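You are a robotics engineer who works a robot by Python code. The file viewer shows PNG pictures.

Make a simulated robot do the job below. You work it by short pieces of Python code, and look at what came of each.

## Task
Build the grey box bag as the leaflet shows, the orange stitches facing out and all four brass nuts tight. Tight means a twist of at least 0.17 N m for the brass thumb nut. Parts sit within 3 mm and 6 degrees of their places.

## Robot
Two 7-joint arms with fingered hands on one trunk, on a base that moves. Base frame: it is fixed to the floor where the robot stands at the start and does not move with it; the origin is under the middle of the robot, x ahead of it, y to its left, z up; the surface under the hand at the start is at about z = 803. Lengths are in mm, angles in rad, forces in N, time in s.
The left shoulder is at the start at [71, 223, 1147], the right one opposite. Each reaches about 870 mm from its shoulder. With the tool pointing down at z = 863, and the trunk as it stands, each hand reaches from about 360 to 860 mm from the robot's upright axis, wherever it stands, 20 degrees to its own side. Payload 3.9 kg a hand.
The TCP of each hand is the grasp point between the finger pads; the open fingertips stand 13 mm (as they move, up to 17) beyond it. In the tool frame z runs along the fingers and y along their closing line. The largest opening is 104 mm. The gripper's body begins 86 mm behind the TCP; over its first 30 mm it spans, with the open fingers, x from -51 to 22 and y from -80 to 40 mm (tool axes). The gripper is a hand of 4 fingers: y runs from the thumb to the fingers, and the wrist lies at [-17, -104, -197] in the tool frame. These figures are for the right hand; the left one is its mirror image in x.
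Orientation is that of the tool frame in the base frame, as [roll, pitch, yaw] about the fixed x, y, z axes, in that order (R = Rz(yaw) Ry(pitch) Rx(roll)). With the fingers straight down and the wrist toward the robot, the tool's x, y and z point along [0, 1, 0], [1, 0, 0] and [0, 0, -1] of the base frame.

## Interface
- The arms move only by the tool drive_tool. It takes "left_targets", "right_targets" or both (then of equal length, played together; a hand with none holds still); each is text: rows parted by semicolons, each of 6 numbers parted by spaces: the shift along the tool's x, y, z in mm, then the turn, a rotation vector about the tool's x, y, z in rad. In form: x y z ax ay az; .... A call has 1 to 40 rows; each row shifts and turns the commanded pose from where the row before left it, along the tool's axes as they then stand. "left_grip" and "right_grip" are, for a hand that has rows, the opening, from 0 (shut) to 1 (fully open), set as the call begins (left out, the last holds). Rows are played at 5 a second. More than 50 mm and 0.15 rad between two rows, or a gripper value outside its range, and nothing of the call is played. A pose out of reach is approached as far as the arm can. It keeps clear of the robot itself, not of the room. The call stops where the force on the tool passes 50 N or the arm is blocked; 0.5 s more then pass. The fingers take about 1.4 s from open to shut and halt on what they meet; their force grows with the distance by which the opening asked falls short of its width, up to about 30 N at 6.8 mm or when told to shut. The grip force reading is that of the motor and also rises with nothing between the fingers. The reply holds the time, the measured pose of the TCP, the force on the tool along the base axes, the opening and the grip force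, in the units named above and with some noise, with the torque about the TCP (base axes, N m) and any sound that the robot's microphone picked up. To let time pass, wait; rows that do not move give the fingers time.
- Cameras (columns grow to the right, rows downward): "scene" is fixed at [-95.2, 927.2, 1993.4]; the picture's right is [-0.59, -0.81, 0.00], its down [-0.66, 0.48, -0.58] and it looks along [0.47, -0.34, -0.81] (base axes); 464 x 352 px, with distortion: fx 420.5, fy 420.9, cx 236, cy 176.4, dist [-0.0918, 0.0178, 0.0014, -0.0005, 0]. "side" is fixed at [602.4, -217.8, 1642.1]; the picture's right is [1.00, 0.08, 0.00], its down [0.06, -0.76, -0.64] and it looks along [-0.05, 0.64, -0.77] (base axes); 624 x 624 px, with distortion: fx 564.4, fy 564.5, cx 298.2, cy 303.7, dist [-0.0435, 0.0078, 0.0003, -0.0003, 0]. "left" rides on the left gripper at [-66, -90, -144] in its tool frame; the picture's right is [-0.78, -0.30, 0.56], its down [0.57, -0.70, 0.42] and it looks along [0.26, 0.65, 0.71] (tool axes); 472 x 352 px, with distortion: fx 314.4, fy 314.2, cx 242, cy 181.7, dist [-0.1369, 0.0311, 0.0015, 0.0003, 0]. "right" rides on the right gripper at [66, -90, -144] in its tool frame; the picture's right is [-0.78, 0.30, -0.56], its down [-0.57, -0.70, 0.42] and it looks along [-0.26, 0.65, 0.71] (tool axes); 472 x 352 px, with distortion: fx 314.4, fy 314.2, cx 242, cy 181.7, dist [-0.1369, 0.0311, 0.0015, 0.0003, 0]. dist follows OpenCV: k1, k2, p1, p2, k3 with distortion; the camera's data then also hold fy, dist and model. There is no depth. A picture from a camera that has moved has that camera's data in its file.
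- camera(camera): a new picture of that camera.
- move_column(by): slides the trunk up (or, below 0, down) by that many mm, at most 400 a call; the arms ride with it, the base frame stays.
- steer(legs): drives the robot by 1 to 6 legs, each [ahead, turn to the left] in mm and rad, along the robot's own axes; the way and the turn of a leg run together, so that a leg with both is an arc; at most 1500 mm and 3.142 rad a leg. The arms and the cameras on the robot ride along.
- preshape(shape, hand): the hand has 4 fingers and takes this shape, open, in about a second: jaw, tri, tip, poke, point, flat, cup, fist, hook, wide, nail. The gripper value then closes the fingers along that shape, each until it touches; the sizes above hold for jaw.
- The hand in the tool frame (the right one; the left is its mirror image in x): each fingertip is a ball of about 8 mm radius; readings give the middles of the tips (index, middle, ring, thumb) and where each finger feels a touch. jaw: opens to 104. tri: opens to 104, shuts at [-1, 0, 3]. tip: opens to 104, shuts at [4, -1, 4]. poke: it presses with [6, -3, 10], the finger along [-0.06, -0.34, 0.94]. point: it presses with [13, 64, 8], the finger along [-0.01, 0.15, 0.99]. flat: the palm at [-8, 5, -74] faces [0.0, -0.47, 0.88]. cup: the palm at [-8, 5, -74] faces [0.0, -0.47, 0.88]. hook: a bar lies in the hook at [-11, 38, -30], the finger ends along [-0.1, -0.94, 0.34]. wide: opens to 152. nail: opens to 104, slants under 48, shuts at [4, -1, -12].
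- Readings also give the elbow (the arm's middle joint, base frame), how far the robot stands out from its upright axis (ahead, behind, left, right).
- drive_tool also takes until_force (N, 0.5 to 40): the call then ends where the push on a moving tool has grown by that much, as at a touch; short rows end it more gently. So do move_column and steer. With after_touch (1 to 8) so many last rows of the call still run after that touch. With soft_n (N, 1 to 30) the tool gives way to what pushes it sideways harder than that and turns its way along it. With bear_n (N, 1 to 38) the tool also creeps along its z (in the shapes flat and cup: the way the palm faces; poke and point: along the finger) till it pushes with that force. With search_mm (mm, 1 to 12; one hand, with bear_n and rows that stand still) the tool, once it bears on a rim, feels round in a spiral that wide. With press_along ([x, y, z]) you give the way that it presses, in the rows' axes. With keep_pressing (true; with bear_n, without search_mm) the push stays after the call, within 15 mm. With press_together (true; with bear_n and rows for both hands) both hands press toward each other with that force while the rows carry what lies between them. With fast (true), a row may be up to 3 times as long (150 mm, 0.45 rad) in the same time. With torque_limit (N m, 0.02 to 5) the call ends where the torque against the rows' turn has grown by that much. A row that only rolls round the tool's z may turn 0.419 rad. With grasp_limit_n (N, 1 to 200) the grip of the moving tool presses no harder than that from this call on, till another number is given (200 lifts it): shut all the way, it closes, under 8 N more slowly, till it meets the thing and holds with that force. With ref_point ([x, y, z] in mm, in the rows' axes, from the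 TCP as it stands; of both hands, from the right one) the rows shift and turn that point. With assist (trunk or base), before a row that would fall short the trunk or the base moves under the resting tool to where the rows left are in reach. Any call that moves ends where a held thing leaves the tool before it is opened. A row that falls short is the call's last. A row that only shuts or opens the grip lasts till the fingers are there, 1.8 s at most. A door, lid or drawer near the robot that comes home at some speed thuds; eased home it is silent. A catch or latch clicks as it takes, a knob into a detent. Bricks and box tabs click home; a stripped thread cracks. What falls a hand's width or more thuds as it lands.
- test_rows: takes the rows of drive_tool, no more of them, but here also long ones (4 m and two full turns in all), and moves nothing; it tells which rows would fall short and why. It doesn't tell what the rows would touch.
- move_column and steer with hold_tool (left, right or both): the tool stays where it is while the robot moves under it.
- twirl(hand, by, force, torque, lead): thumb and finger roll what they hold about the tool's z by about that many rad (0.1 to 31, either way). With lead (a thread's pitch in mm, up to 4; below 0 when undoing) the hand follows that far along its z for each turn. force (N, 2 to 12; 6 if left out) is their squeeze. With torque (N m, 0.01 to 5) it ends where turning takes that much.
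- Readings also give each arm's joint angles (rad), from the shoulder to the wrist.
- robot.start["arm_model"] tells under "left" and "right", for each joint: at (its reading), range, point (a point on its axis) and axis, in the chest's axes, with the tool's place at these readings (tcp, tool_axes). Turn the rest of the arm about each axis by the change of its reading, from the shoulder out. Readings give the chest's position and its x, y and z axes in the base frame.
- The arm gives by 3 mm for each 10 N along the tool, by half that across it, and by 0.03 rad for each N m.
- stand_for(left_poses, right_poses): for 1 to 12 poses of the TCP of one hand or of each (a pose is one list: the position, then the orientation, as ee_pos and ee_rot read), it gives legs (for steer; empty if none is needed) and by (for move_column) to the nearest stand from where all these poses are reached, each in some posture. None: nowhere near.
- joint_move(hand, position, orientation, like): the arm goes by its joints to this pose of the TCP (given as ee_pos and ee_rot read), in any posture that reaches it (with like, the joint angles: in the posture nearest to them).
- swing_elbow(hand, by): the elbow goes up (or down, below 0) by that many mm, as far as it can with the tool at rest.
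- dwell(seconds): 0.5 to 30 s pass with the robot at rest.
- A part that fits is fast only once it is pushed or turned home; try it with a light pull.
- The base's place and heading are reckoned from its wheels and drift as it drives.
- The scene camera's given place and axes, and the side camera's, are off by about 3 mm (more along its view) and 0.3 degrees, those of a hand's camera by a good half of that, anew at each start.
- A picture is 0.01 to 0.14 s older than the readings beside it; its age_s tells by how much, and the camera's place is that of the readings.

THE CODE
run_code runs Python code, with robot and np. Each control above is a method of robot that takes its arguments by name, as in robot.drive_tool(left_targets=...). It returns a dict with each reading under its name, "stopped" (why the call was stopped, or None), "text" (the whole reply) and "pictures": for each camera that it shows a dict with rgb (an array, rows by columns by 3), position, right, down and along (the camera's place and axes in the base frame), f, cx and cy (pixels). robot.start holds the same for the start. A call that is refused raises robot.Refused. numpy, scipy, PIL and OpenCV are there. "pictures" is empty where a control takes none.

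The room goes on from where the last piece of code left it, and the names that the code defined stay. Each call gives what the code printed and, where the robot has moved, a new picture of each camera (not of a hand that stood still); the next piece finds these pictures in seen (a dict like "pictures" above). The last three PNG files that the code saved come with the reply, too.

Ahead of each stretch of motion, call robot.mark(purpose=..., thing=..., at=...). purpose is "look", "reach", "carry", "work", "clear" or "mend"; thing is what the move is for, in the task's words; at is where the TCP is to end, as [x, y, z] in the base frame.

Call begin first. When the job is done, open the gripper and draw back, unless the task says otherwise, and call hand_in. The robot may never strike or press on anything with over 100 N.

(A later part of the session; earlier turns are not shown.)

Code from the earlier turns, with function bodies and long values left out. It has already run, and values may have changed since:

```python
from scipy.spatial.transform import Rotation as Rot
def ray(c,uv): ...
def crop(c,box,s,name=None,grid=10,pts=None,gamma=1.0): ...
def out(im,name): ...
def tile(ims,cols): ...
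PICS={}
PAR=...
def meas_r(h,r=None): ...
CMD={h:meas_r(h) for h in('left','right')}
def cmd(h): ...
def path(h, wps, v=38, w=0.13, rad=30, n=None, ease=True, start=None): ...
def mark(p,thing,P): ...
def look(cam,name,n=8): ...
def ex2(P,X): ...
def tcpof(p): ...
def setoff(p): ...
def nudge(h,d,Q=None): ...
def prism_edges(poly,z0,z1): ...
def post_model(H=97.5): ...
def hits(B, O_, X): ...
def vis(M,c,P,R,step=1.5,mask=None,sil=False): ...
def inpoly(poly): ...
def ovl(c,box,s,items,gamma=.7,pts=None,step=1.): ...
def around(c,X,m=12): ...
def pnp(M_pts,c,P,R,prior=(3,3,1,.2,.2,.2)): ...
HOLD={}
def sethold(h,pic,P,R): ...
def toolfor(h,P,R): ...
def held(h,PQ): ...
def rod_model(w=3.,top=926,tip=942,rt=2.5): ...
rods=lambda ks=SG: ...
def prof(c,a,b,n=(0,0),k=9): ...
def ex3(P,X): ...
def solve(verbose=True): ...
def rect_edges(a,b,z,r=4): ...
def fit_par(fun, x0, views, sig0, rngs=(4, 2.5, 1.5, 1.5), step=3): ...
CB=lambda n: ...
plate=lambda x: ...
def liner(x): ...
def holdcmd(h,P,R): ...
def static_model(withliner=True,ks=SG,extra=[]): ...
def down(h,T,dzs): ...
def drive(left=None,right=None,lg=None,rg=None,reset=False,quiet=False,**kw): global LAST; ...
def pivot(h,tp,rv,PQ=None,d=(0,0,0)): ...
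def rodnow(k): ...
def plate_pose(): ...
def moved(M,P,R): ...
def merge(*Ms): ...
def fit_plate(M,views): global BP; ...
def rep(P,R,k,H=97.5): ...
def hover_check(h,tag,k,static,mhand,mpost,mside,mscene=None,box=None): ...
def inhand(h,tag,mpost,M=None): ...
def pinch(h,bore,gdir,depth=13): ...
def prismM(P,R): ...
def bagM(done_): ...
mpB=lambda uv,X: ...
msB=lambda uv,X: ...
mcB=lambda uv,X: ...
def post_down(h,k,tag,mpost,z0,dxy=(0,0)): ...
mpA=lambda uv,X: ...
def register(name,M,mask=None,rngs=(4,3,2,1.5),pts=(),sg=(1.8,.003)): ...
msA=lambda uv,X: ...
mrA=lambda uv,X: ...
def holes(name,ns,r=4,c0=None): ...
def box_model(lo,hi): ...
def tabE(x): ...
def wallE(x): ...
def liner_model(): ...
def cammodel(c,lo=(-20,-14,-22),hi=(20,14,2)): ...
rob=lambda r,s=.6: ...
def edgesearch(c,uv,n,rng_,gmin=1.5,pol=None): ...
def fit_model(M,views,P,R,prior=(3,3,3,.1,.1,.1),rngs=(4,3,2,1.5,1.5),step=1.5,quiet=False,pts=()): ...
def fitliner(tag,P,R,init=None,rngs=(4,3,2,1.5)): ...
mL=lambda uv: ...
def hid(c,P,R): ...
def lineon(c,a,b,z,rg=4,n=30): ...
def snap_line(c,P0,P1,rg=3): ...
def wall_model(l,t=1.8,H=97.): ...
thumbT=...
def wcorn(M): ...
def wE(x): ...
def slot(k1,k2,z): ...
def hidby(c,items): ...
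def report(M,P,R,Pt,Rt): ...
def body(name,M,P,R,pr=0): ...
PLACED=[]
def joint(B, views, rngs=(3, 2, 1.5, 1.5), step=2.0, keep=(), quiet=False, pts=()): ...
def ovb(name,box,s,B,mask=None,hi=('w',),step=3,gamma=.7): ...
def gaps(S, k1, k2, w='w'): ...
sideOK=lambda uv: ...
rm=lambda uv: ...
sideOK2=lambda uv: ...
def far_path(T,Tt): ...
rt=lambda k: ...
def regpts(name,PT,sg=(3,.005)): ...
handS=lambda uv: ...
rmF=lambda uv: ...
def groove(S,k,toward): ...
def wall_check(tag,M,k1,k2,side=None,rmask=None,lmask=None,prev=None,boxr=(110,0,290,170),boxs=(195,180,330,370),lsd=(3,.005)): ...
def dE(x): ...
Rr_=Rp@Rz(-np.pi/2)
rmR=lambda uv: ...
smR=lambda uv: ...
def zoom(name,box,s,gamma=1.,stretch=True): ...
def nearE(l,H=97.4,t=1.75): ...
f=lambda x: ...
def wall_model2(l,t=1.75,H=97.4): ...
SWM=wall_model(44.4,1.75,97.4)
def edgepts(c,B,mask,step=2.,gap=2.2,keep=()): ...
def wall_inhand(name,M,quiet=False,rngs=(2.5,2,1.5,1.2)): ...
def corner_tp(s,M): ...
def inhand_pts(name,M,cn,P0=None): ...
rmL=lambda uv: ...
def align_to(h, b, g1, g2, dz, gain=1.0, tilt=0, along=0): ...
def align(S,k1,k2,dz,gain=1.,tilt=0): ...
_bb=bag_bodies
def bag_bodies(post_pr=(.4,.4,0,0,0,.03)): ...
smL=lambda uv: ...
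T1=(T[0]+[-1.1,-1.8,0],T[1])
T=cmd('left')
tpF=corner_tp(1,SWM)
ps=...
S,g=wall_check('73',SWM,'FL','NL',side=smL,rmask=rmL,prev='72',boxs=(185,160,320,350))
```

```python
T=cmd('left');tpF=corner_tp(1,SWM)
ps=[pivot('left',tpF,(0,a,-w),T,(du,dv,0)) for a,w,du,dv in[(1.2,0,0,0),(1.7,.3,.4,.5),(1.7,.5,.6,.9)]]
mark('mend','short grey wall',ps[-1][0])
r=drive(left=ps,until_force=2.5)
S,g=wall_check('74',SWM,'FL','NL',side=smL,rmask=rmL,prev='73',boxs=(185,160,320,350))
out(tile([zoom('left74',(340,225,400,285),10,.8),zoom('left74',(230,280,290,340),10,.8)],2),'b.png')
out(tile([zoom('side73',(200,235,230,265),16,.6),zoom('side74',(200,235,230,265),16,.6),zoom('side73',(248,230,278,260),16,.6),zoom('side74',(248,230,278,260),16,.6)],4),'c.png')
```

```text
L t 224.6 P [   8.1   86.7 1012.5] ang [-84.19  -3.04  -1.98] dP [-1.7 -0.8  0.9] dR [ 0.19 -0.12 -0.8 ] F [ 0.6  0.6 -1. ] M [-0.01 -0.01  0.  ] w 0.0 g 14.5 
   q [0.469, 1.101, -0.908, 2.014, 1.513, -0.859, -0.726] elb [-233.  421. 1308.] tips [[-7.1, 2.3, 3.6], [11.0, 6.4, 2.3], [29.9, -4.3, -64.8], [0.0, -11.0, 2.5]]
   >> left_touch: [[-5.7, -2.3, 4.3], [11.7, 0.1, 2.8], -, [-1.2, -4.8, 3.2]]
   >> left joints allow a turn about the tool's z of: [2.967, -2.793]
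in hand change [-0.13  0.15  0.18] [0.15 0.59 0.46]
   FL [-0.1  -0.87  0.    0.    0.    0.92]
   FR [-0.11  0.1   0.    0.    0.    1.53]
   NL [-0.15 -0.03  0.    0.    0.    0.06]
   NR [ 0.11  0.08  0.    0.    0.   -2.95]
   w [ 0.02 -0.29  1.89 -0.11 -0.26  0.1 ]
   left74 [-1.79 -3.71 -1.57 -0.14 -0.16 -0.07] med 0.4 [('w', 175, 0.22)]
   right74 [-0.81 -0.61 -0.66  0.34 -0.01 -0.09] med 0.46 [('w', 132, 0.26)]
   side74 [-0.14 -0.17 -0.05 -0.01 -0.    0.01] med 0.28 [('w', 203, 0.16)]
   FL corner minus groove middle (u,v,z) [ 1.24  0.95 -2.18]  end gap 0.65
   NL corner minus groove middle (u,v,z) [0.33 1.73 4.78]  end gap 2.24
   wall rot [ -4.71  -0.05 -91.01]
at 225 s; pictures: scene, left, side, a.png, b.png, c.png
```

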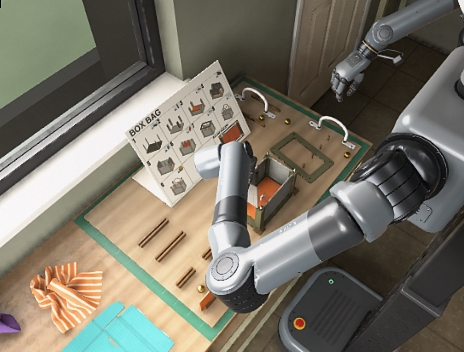

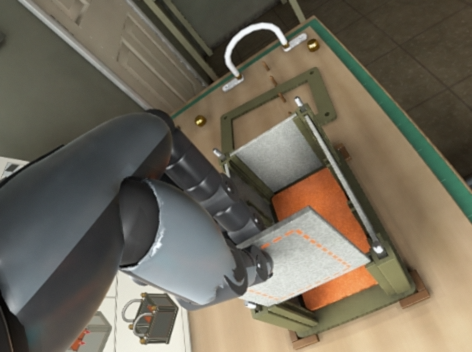

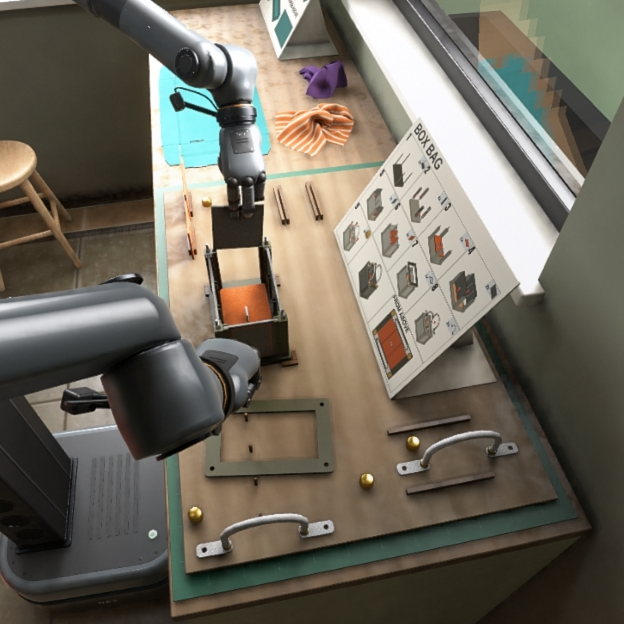

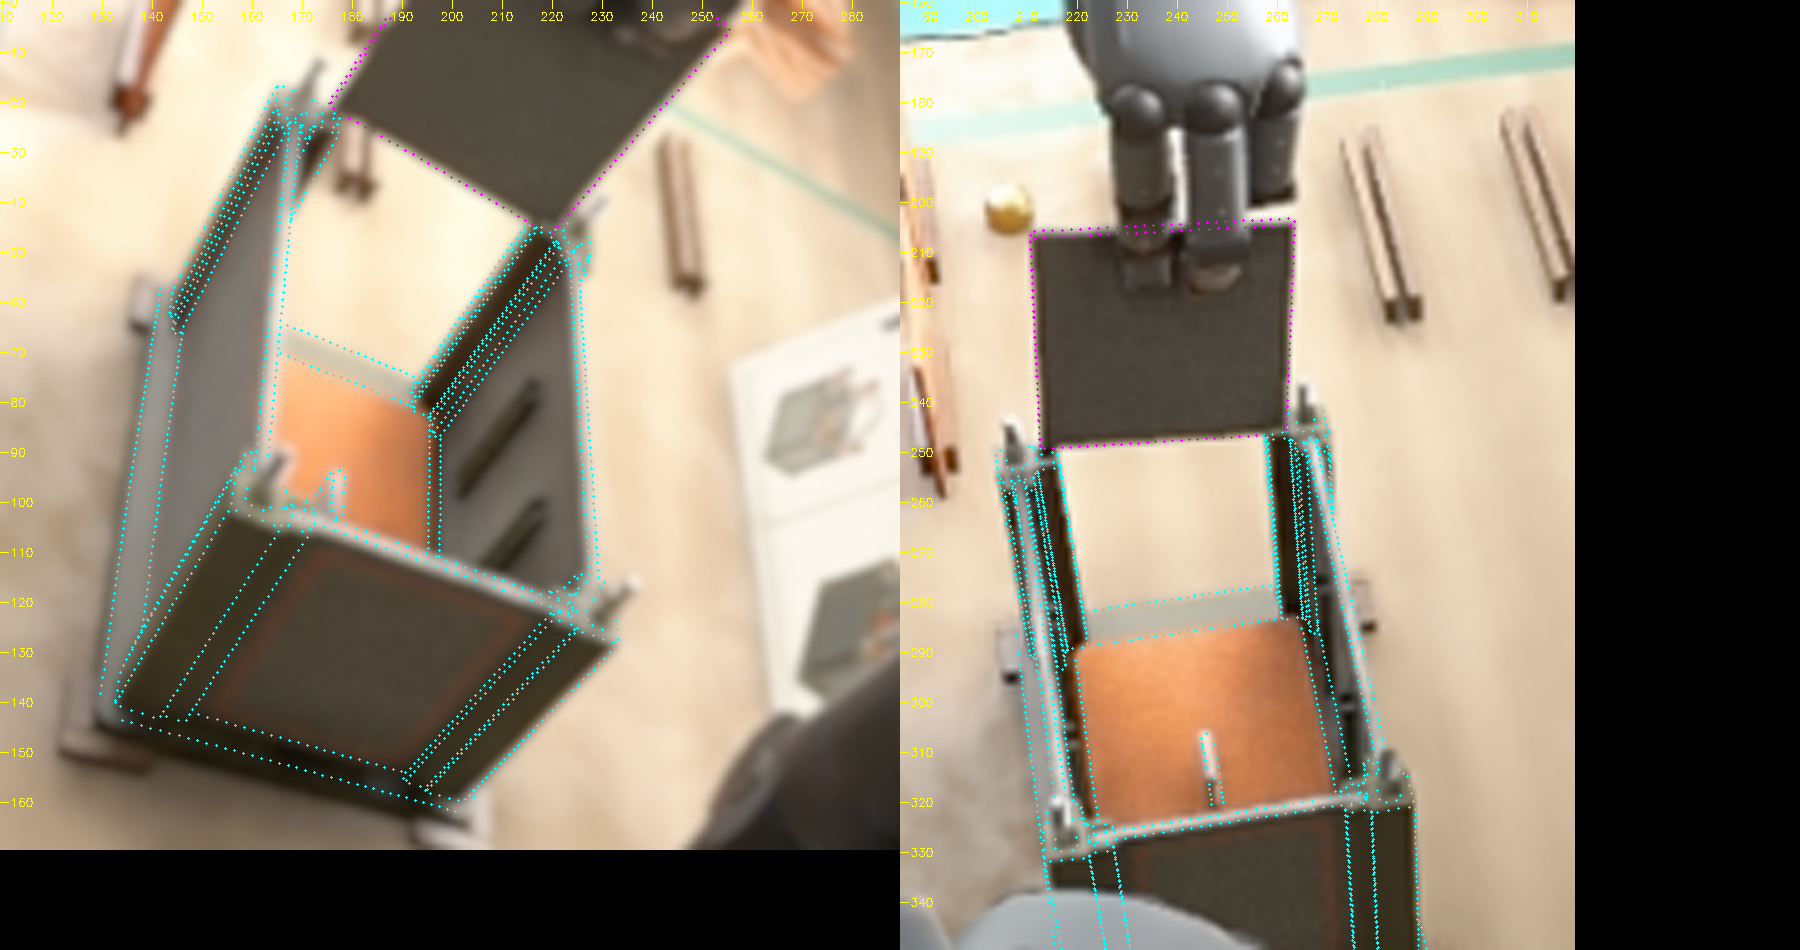

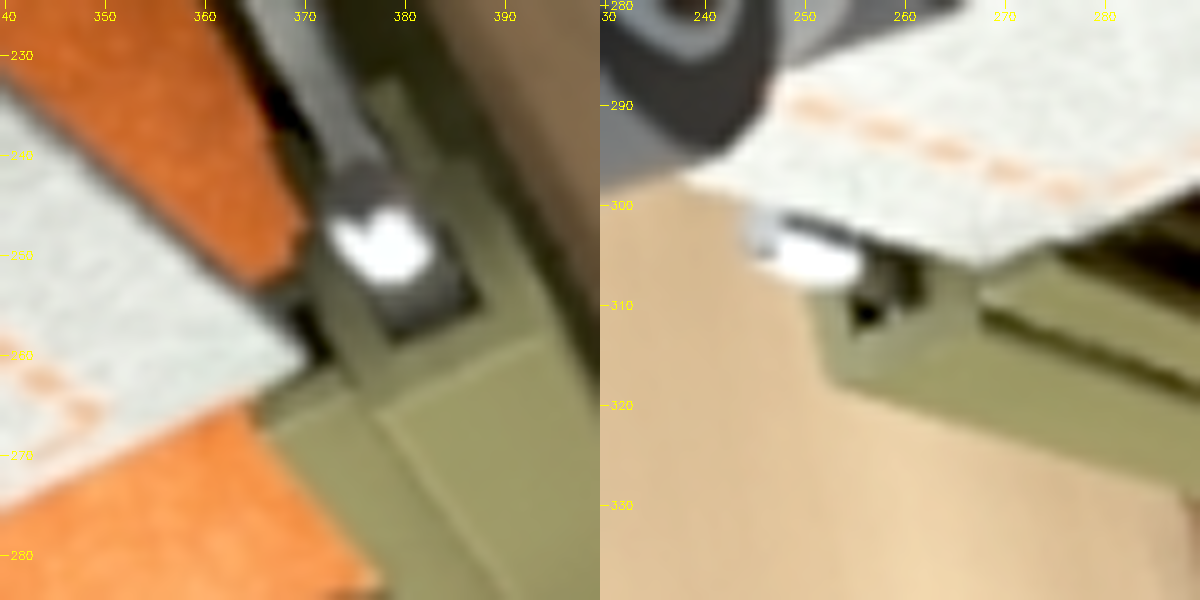

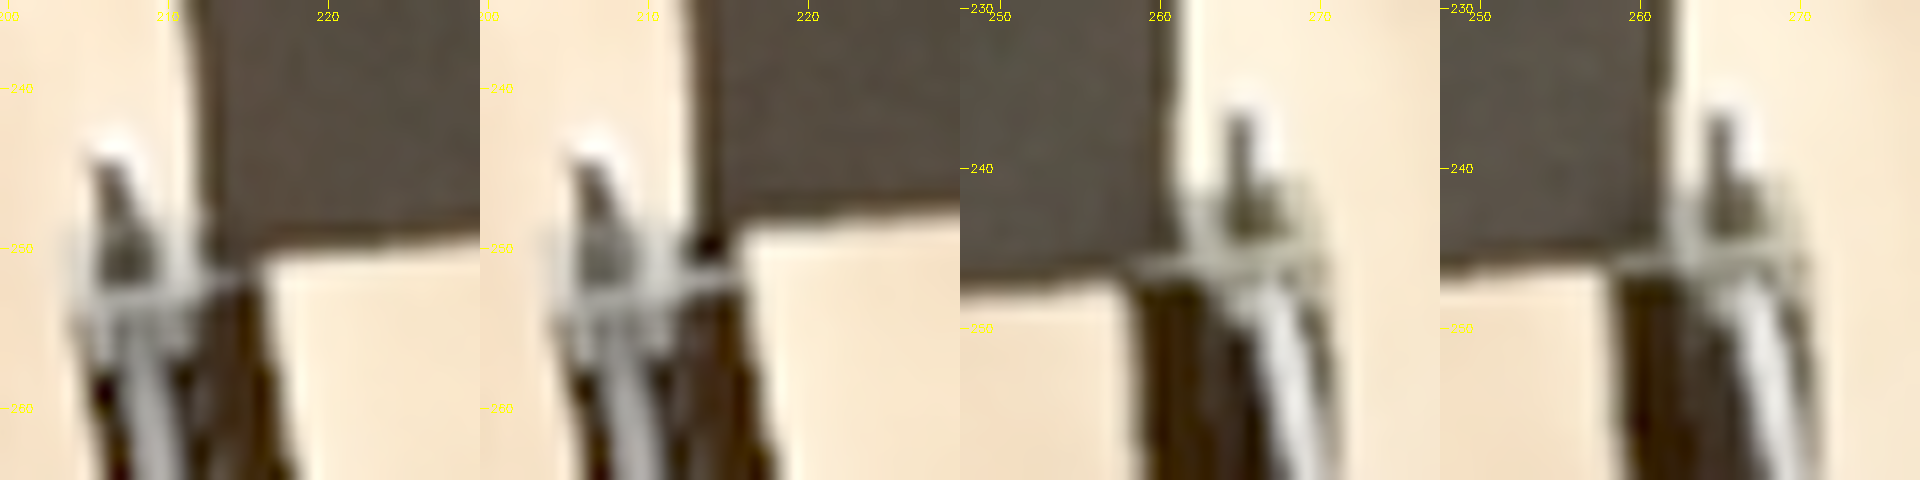

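```python
T=cmd('left');tpF=corner_tp(1,SWM)
ps=[pivot('left',tpF,(0,-a,w),T,(-.3,dv,-z)) for a,w,dv,z in[(0,.25,-.7,0),(0.2,.25,-.7,0),(1.0,.25,-.7,.3),(1.8,.25,-.7,.6),(2.6,.25,-.7,1),(3.6,.25,-.7,1.6),(4.6,.25,-.7,2.6),(4.7,.25,-.7,5)]]
mark('carry','short grey wall',ps[-1][0]-[0,0,90])
r=drive(left=ps,until_force=2)
S,g=wall_check('75',SWM,'FL','NL',side=smL,rmask=rmL,prev='74',boxs=(185,160,320,350))
out(tile([zoom('left75',(340,225,400,285),10,.8),zoom('left75',(230,280,290,340),10,.8)],2),'b.png')
```

```text
L t 226.7 P [   1.    87.7 1001.5] ang [-84.32   1.95  -2.44] dP [-1.1  1.1 -1.8] dR [ 0.31 -0.42 -0.96] F [ 0.1 -0.4 -0.3] M [-0.02 -0.   -0.01] w 0.0 g 13.7 
   q [0.407, 1.126, -0.927, 2.079, 1.379, -0.763, -0.703] elb [-249.  427. 1308.] tips [[-7.1, 2.3, 3.6], [10.7, 6.3, 4.0], [29.9, -4.3, -64.8], [0.0, -11.0, 2.5]]
   >> left_touch: [[-5.1, -1.2, 3.3], [11.6, 0.9, 3.1], -, [-0.8, -5.3, 2.3]]
   >> left joints allow a turn about the tool's z of: [3.84, -2.793]
in hand change [-0.03  0.29 -0.12] [ 0.41 -0.15 -0.07]
   FL [-0.02 -0.86  0.    0.    0.    0.76]
   FR [-0.    0.15  0.    0.    0.    1.33]
   NL [ 0.11  0.33  0.    0.    0.   -0.57]
   NR [ 0.11  0.07  0.    0.    0.   -3.34]
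   w [ 0.38 -0.25  0.34 -0.21 -0.12 -0.22]
   left75 [-0.9  -4.34 -2.99 -0.14 -0.24 -0.19] med 0.34 [('w', 165, 0.2)]
   right75 [-0.71 -0.82 -0.29  0.34 -0.07 -0.02] med 0.39 [('w', 135, 0.3)]
   side75 [-0.09 -0.13 -0.09 -0.01 -0.    0.  ] med 0.31 [('w', 147, 0.22)]
   FL corner minus groove middle (u,v,z) [ 0.62  0.35 -8.96]  end gap 1.28
   NL corner minus groove middle (u,v,z) [-0.76  0.99 -9.04]  end gap 1.13
   wall rot [  0.06   0.4  -91.04]
at 227 s; pictures: scene, left, side, a.png, b.png
```

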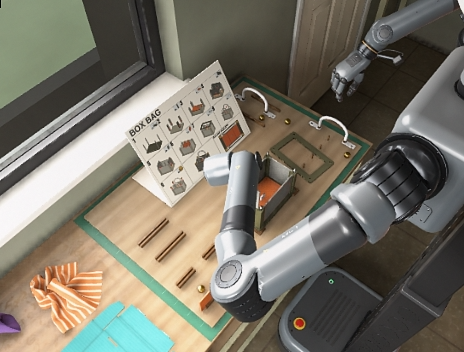

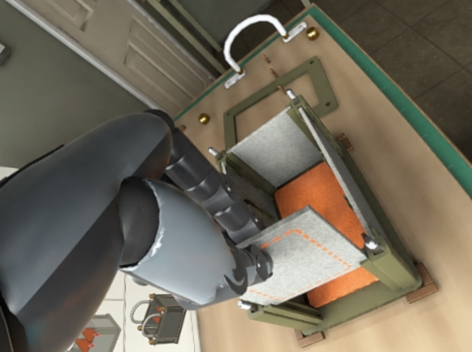

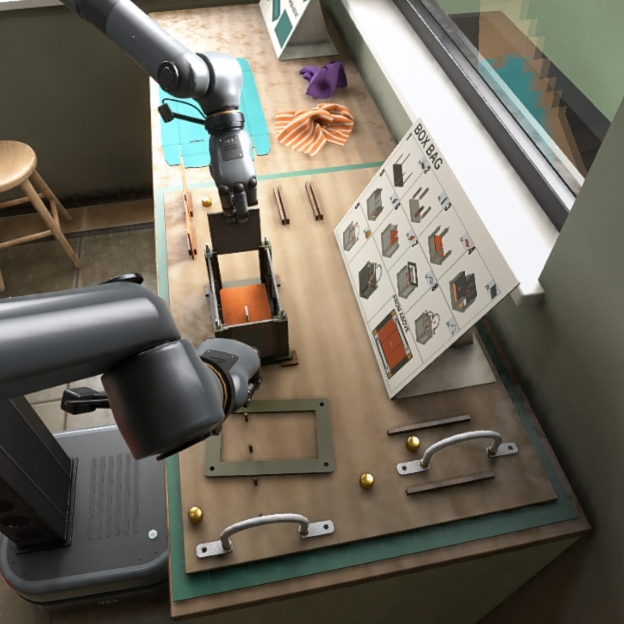

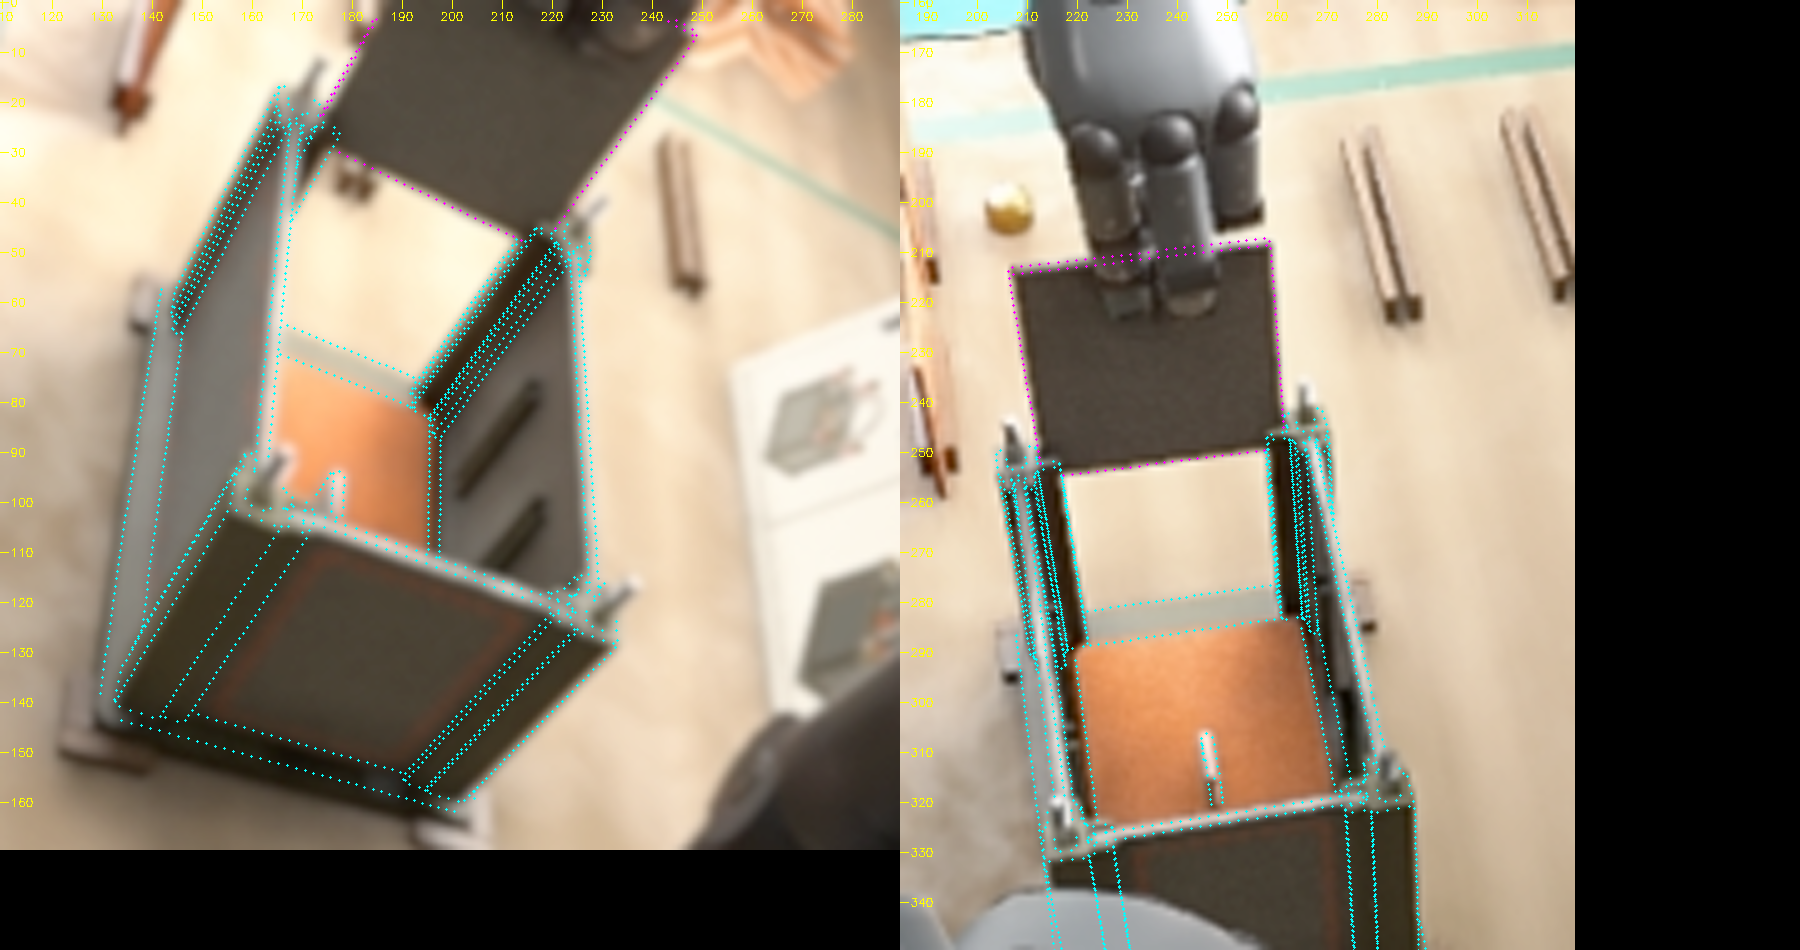

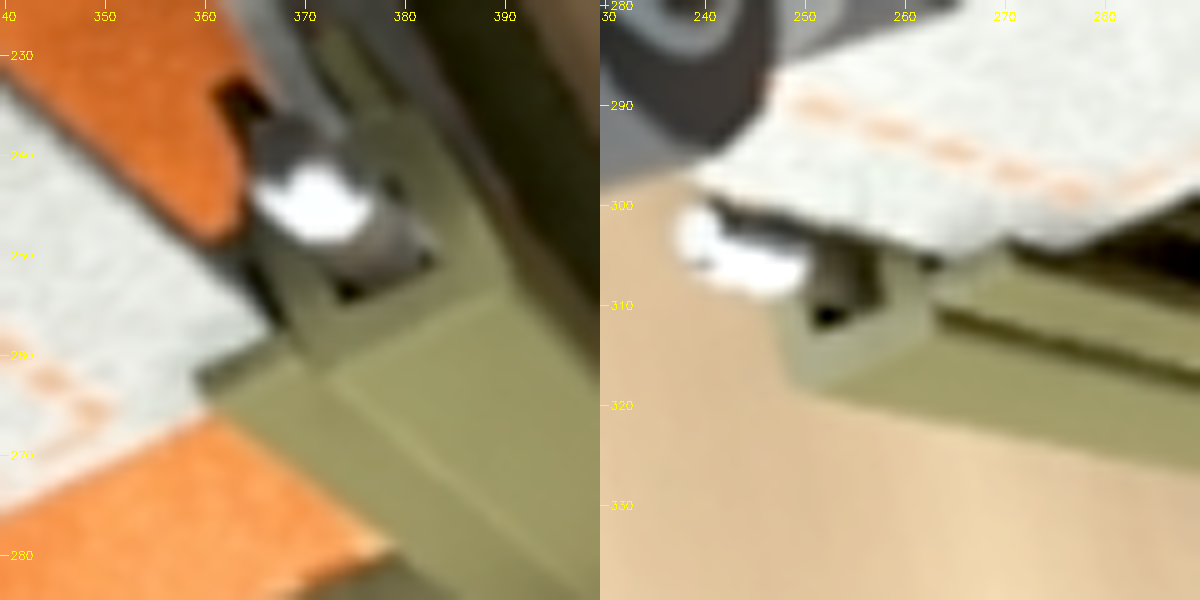

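```python
def resync_rot(h):CMD[h]=(CMD[h][0],meas_r(h)[1])
resync_rot('left')
T=cmd('left');T1=pivot('left',HOLD['left'][0],(0,0,.4),T,(0,-.3,0))
ps=down('left',T1,[5,15,30,45,60,73,81,85,87,89,91,93,95])
r=drive(left=ps,until_force=4)
for cam in('left','right','side'):look(cam,cam+'76',6)
for cam in('left','right'):PAR['n:'+cam+'76']=PAR['n:'+cam+'75'].copy()
print(held('left',tcpof(PICS['left76']))[0])
out(crop(CB('left76'),(130,0,472,352),4,gamma=.8),'a.png')
```

```text
L t 231.6 P [  1.2  86.3 914.5] ang [-84.04   2.01  -2.44] dP [-0.9 -0.   0. ] dR [ 0.01 -0.06 -0.11] F [-0.9  0.6  1.9] M [-0.01 -0.04  0.  ] w 0.0 g 14.5 
   q [0.375, 0.96, -1.014, 1.833, 1.349, -0.675, -0.855] elb [-249.  398. 1266.] tips [[-6.7, 4.6, 4.2], [10.4, 7.0, 4.0], [29.9, -4.3, -64.8], [-0.3, -8.8, 2.8]]
   >> left_touch: [[-5.7, -0.4, 4.7], [11.5, 0.4, 3.4], -, [-0.7, -5.1, 3.2]]
   >> left joints allow a turn about the tool's z of: [3.84, -1.92]
   >> stopped in row 13 (left hand): the force on the tool changed by as much as was asked; the commanded pose now lies on the row's line, as far along as the tool got
[ -0.1   86.33 921.4 ]
at 232 s; pictures: scene, left, side, a.png
```

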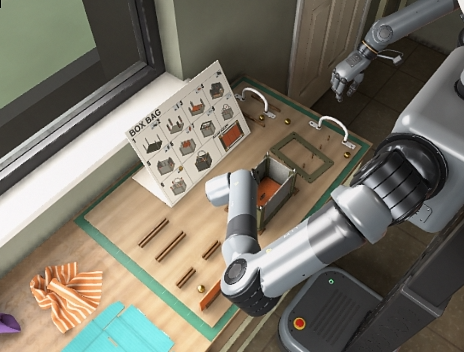

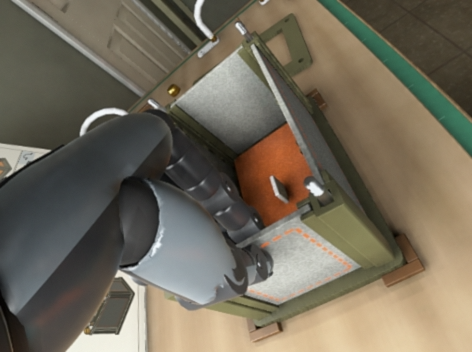

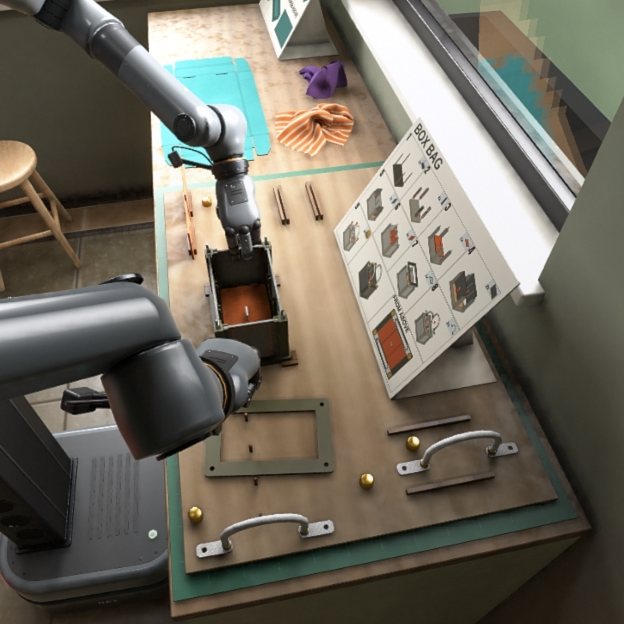

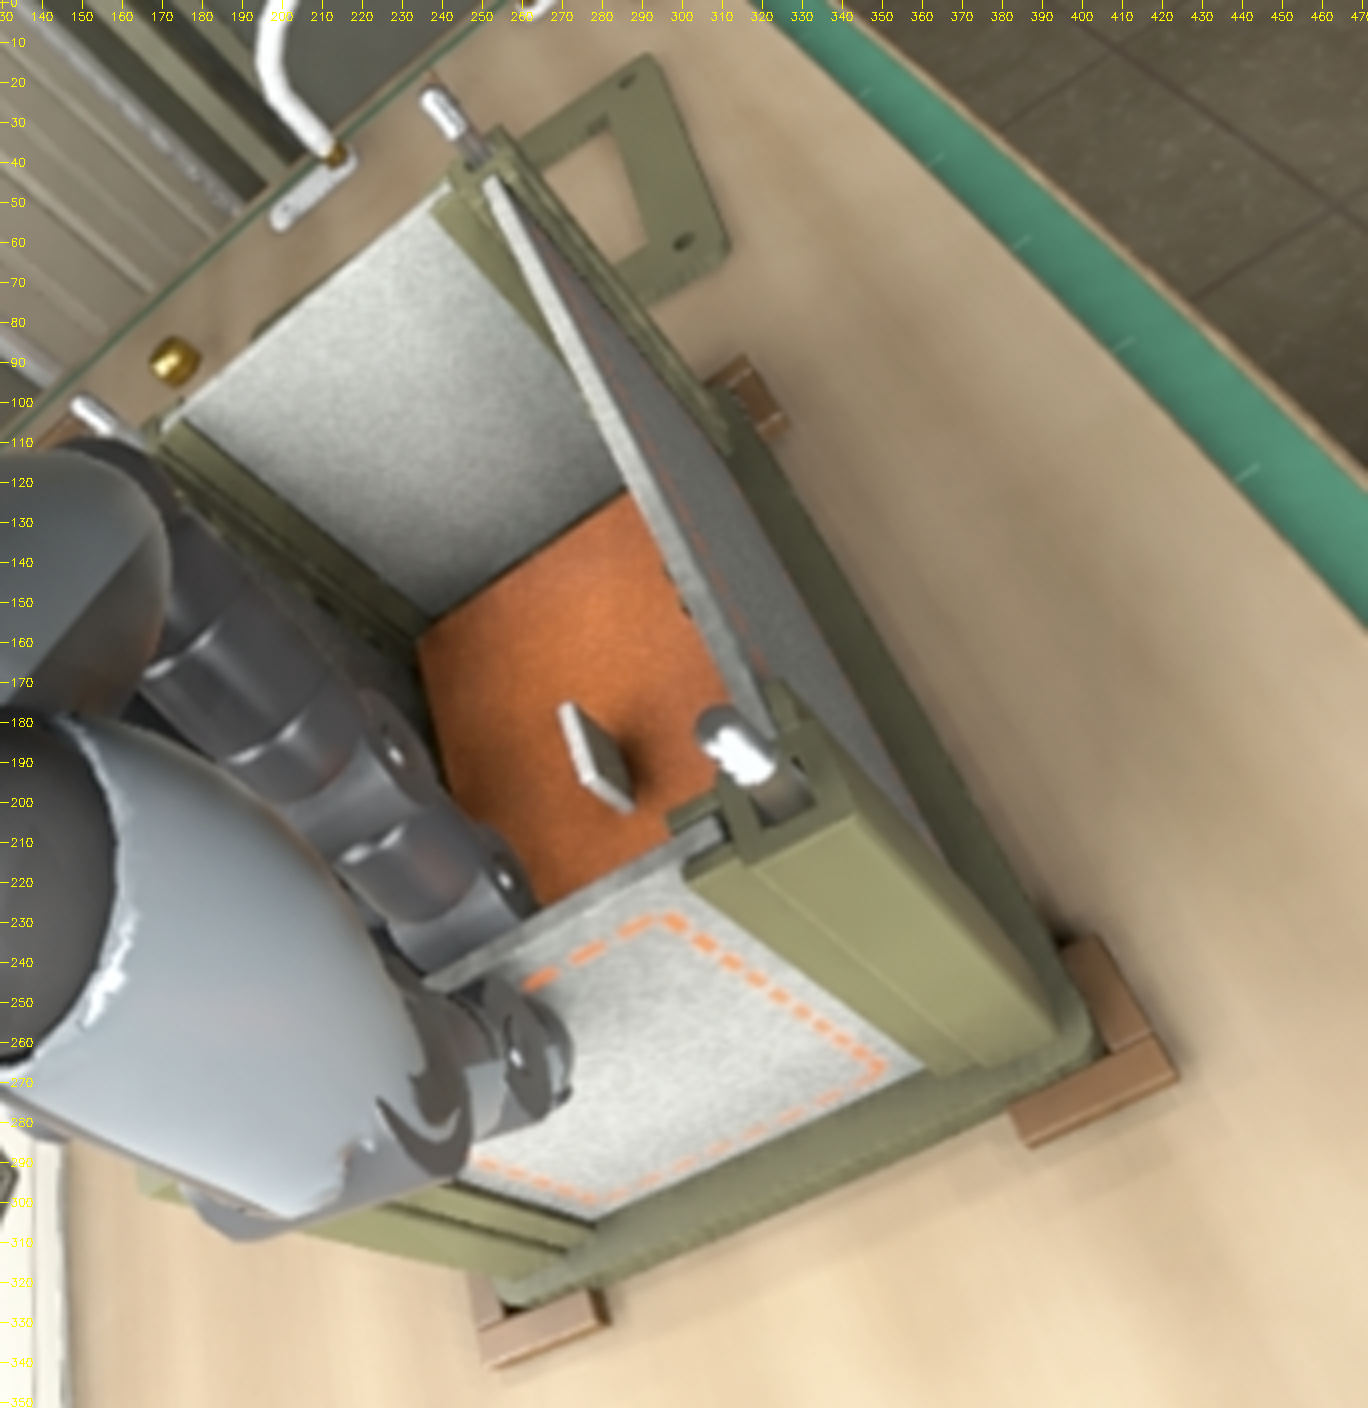

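```python
PLACED.append(body('wL',SWM,slot('NL','FL',924.4),Rr_))
def Bsub(excl):return [b for b in bag_bodies() if b['name'] not in excl]
B=Bsub(('wR','wL'))
regpts('left58',[(rt('FL'),np.array([371,125.])),(rt('FR'),np.array([103.5,305.5]))],sg=(3,.003))
for b in B:
    if b['name'] in('wN','wF'):b['pr']=np.array([.7,1.5,.3,.002,.005,.003])
S58=joint(B,[('left58',lambda uv:~thumbT(uv),1,(4,.005))],keep=('wN','wF'),rngs=(3,2,1.5,1.5))
out(ovb('left58',(220,40,440,270),6,S58,hi=('wN','wF')),'a.png')
out(tile([zoom('left58',(235,112,300,177),12,.9),zoom('left57',(280,165,325,210),17,.9)],2),'b.png')
c=CB('left58');un=S58['wN']['P'][0]+1.75
def onu(c,uv,u):d=ray(c,np.array(uv,float));return c['position']+d*(u-c['position'][0])/d[0]
print(un,S58['wN']['P'],S58['wF']['P'])
```

```text
regpts [-5.39 -1.65  1.73  0.08  0.07  0.09] [-0.14 -0.16  0.14  0.14]
   FL [-0.36  0.03  0.    0.    0.   -0.95]
   FR [-1.1   0.82  0.    0.    0.    0.69]
   NL [ 0.12 -0.56  0.    0.    0.    3.16]
   NR [-0.  0.  0.  0.  0.  0.]
   wN [ 0.04 -0.    0.05  0.06 -0.05  0.11]
   wF [ 0.46  0.25 -0.17 -0.05  0.53 -0.15]
   left58 [-5.84 -2.28 -0.39  0.23  0.13  0.16] med 0.32 [('wN', 124, 0.41), ('wF', 128, 0.14)]
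-52.24598176545361 [-54.     1.04 924.45] [ 51.96   1.69 924.23]
at 232 s; pictures: a.png, b.png
```

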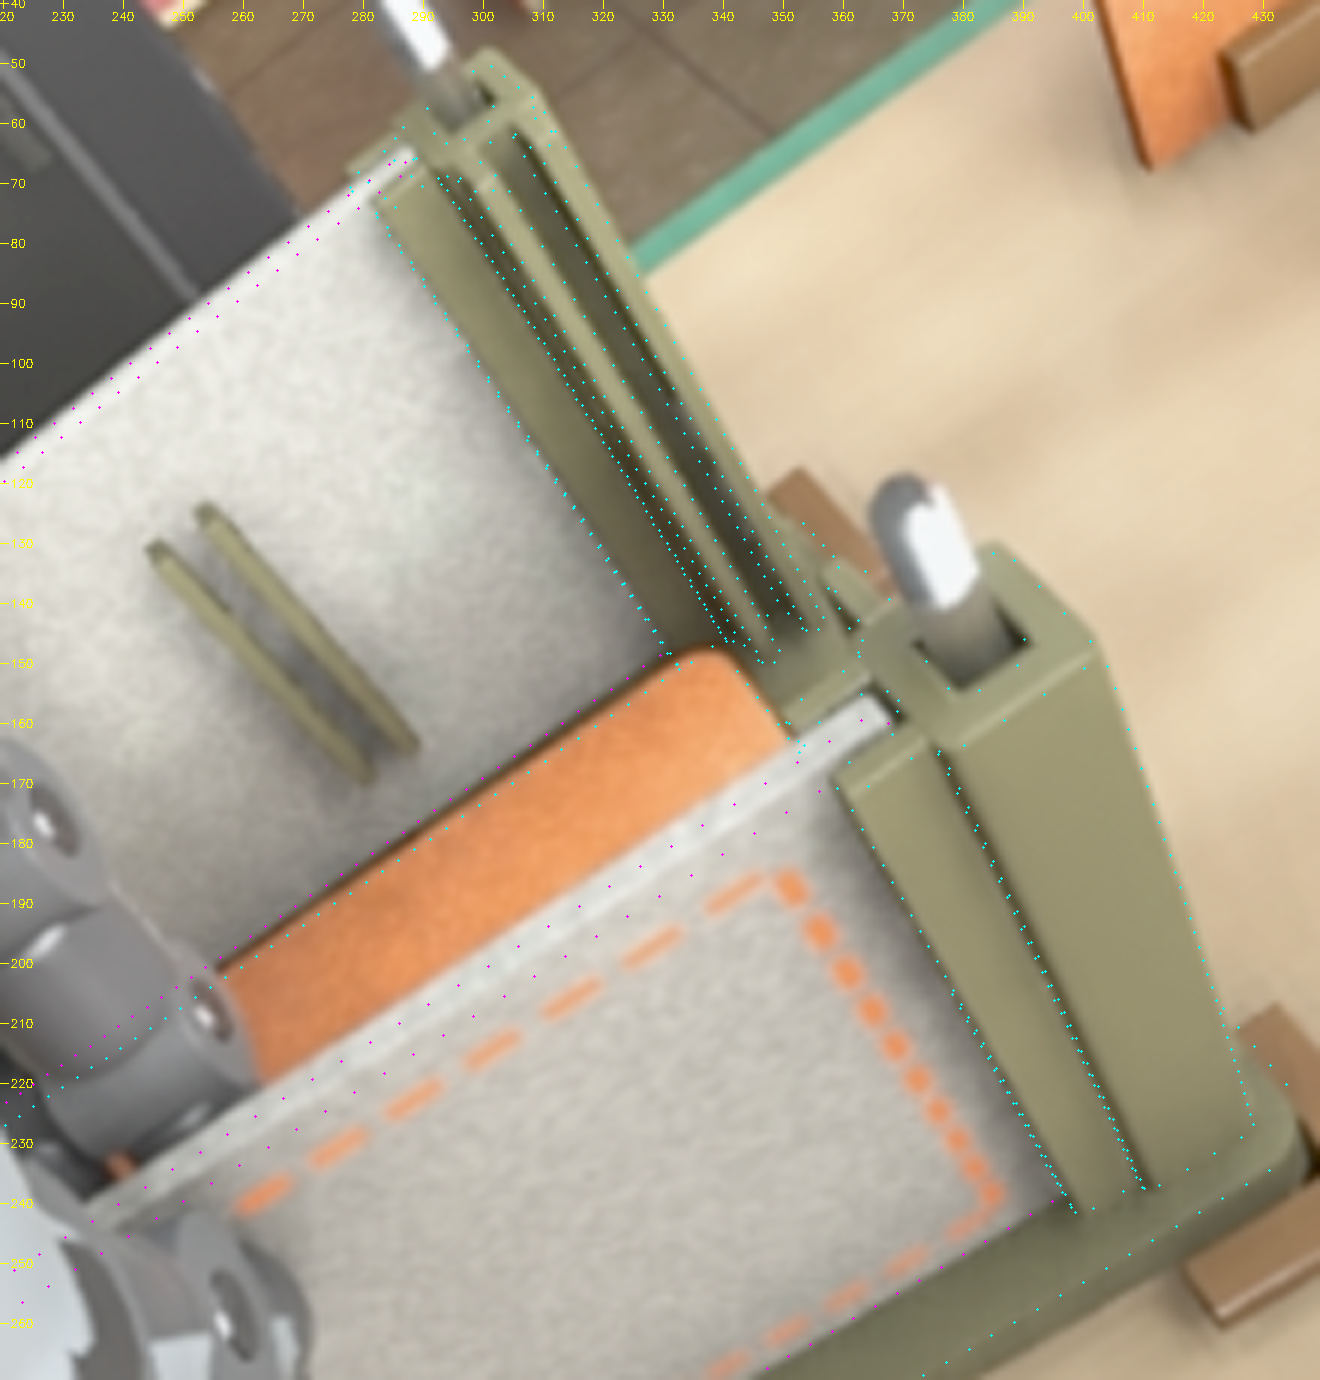

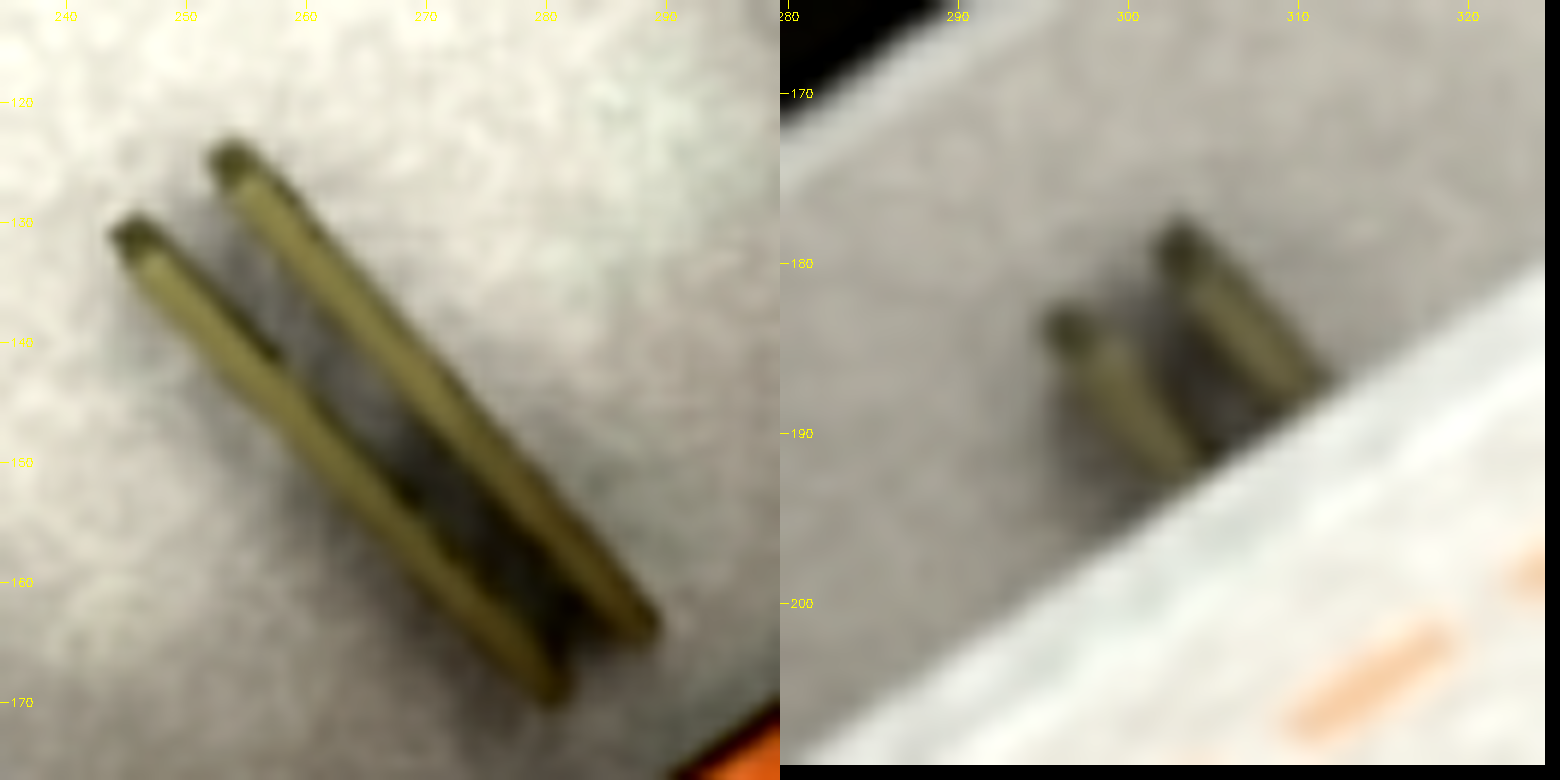

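```python
def ribE(M_t,vc,gap,w,h,zt,zb):
    # ribs on the +x face of a long wall, in its own frame
    Ms=[box_model((M_t,s*vc+k*gap/2+min(0,k*w),zb),(M_t+h,s*vc+k*gap/2+max(0,k*w),zt)) for s in(1,-1) for k in(1,-1)]
    return merge(*Ms)
c=CB('left58');u0=-52.25
for uv in[(253.6,123.2),(252,125.2),(245.9,129.3),(243.8,131.2)]:print('on wall',onu(c,uv,u0))
for h in(3,4,5):print(h,[onu(c,uv,u0+h).round(1) for uv in[(255.8,125.8),(253.6,127.6),(247.6,131.8),(245.5,133.6),(289.5,163.8),(280.5,170.2)]])
cs=CB('side69');cr=CB('right69')
out(tile([zoom('side69',(207,272,232,317),20,.6),zoom('side69',(260,266,285,311),20,.6),zoom('right69',(195,68,230,118),18,.6)],3),'a.png')
```

```text
on wall [-52.25  34.83 903.18]
on wall [-52.25  32.84 902.55]
on wall [-52.25  27.05 902.9 ]
on wall [-52.25  24.78 902.64]
3 [array([-49.2,  35.2, 902.2]), array([-49.2,  33. , 902. ]), array([-49.2,  27.3, 902.2]), array([-49.2,  25.1, 902. ]), array([-49.3,  35.4, 844.7]), array([-49.2,  25.4, 844.5])]
4 [array([-48.2,  35.4, 902.9]), array([-48.2,  33.2, 902.8]), array([-48.2,  27.5, 903. ]), array([-48.2,  25.3, 902.8]), array([-48.2,  35.6, 845.8]), array([-48.2,  25.6, 845.6])]
5 [array([-47.2,  35.5, 903.7]), array([-47.2,  33.3, 903.6]), array([-47.2,  27.6, 903.8]), array([-47.3,  25.5, 903.6]), array([-47.2,  35.7, 846.9]), array([-47.2,  25.8, 846.7])]
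at 232 s; pictures: a.png
```

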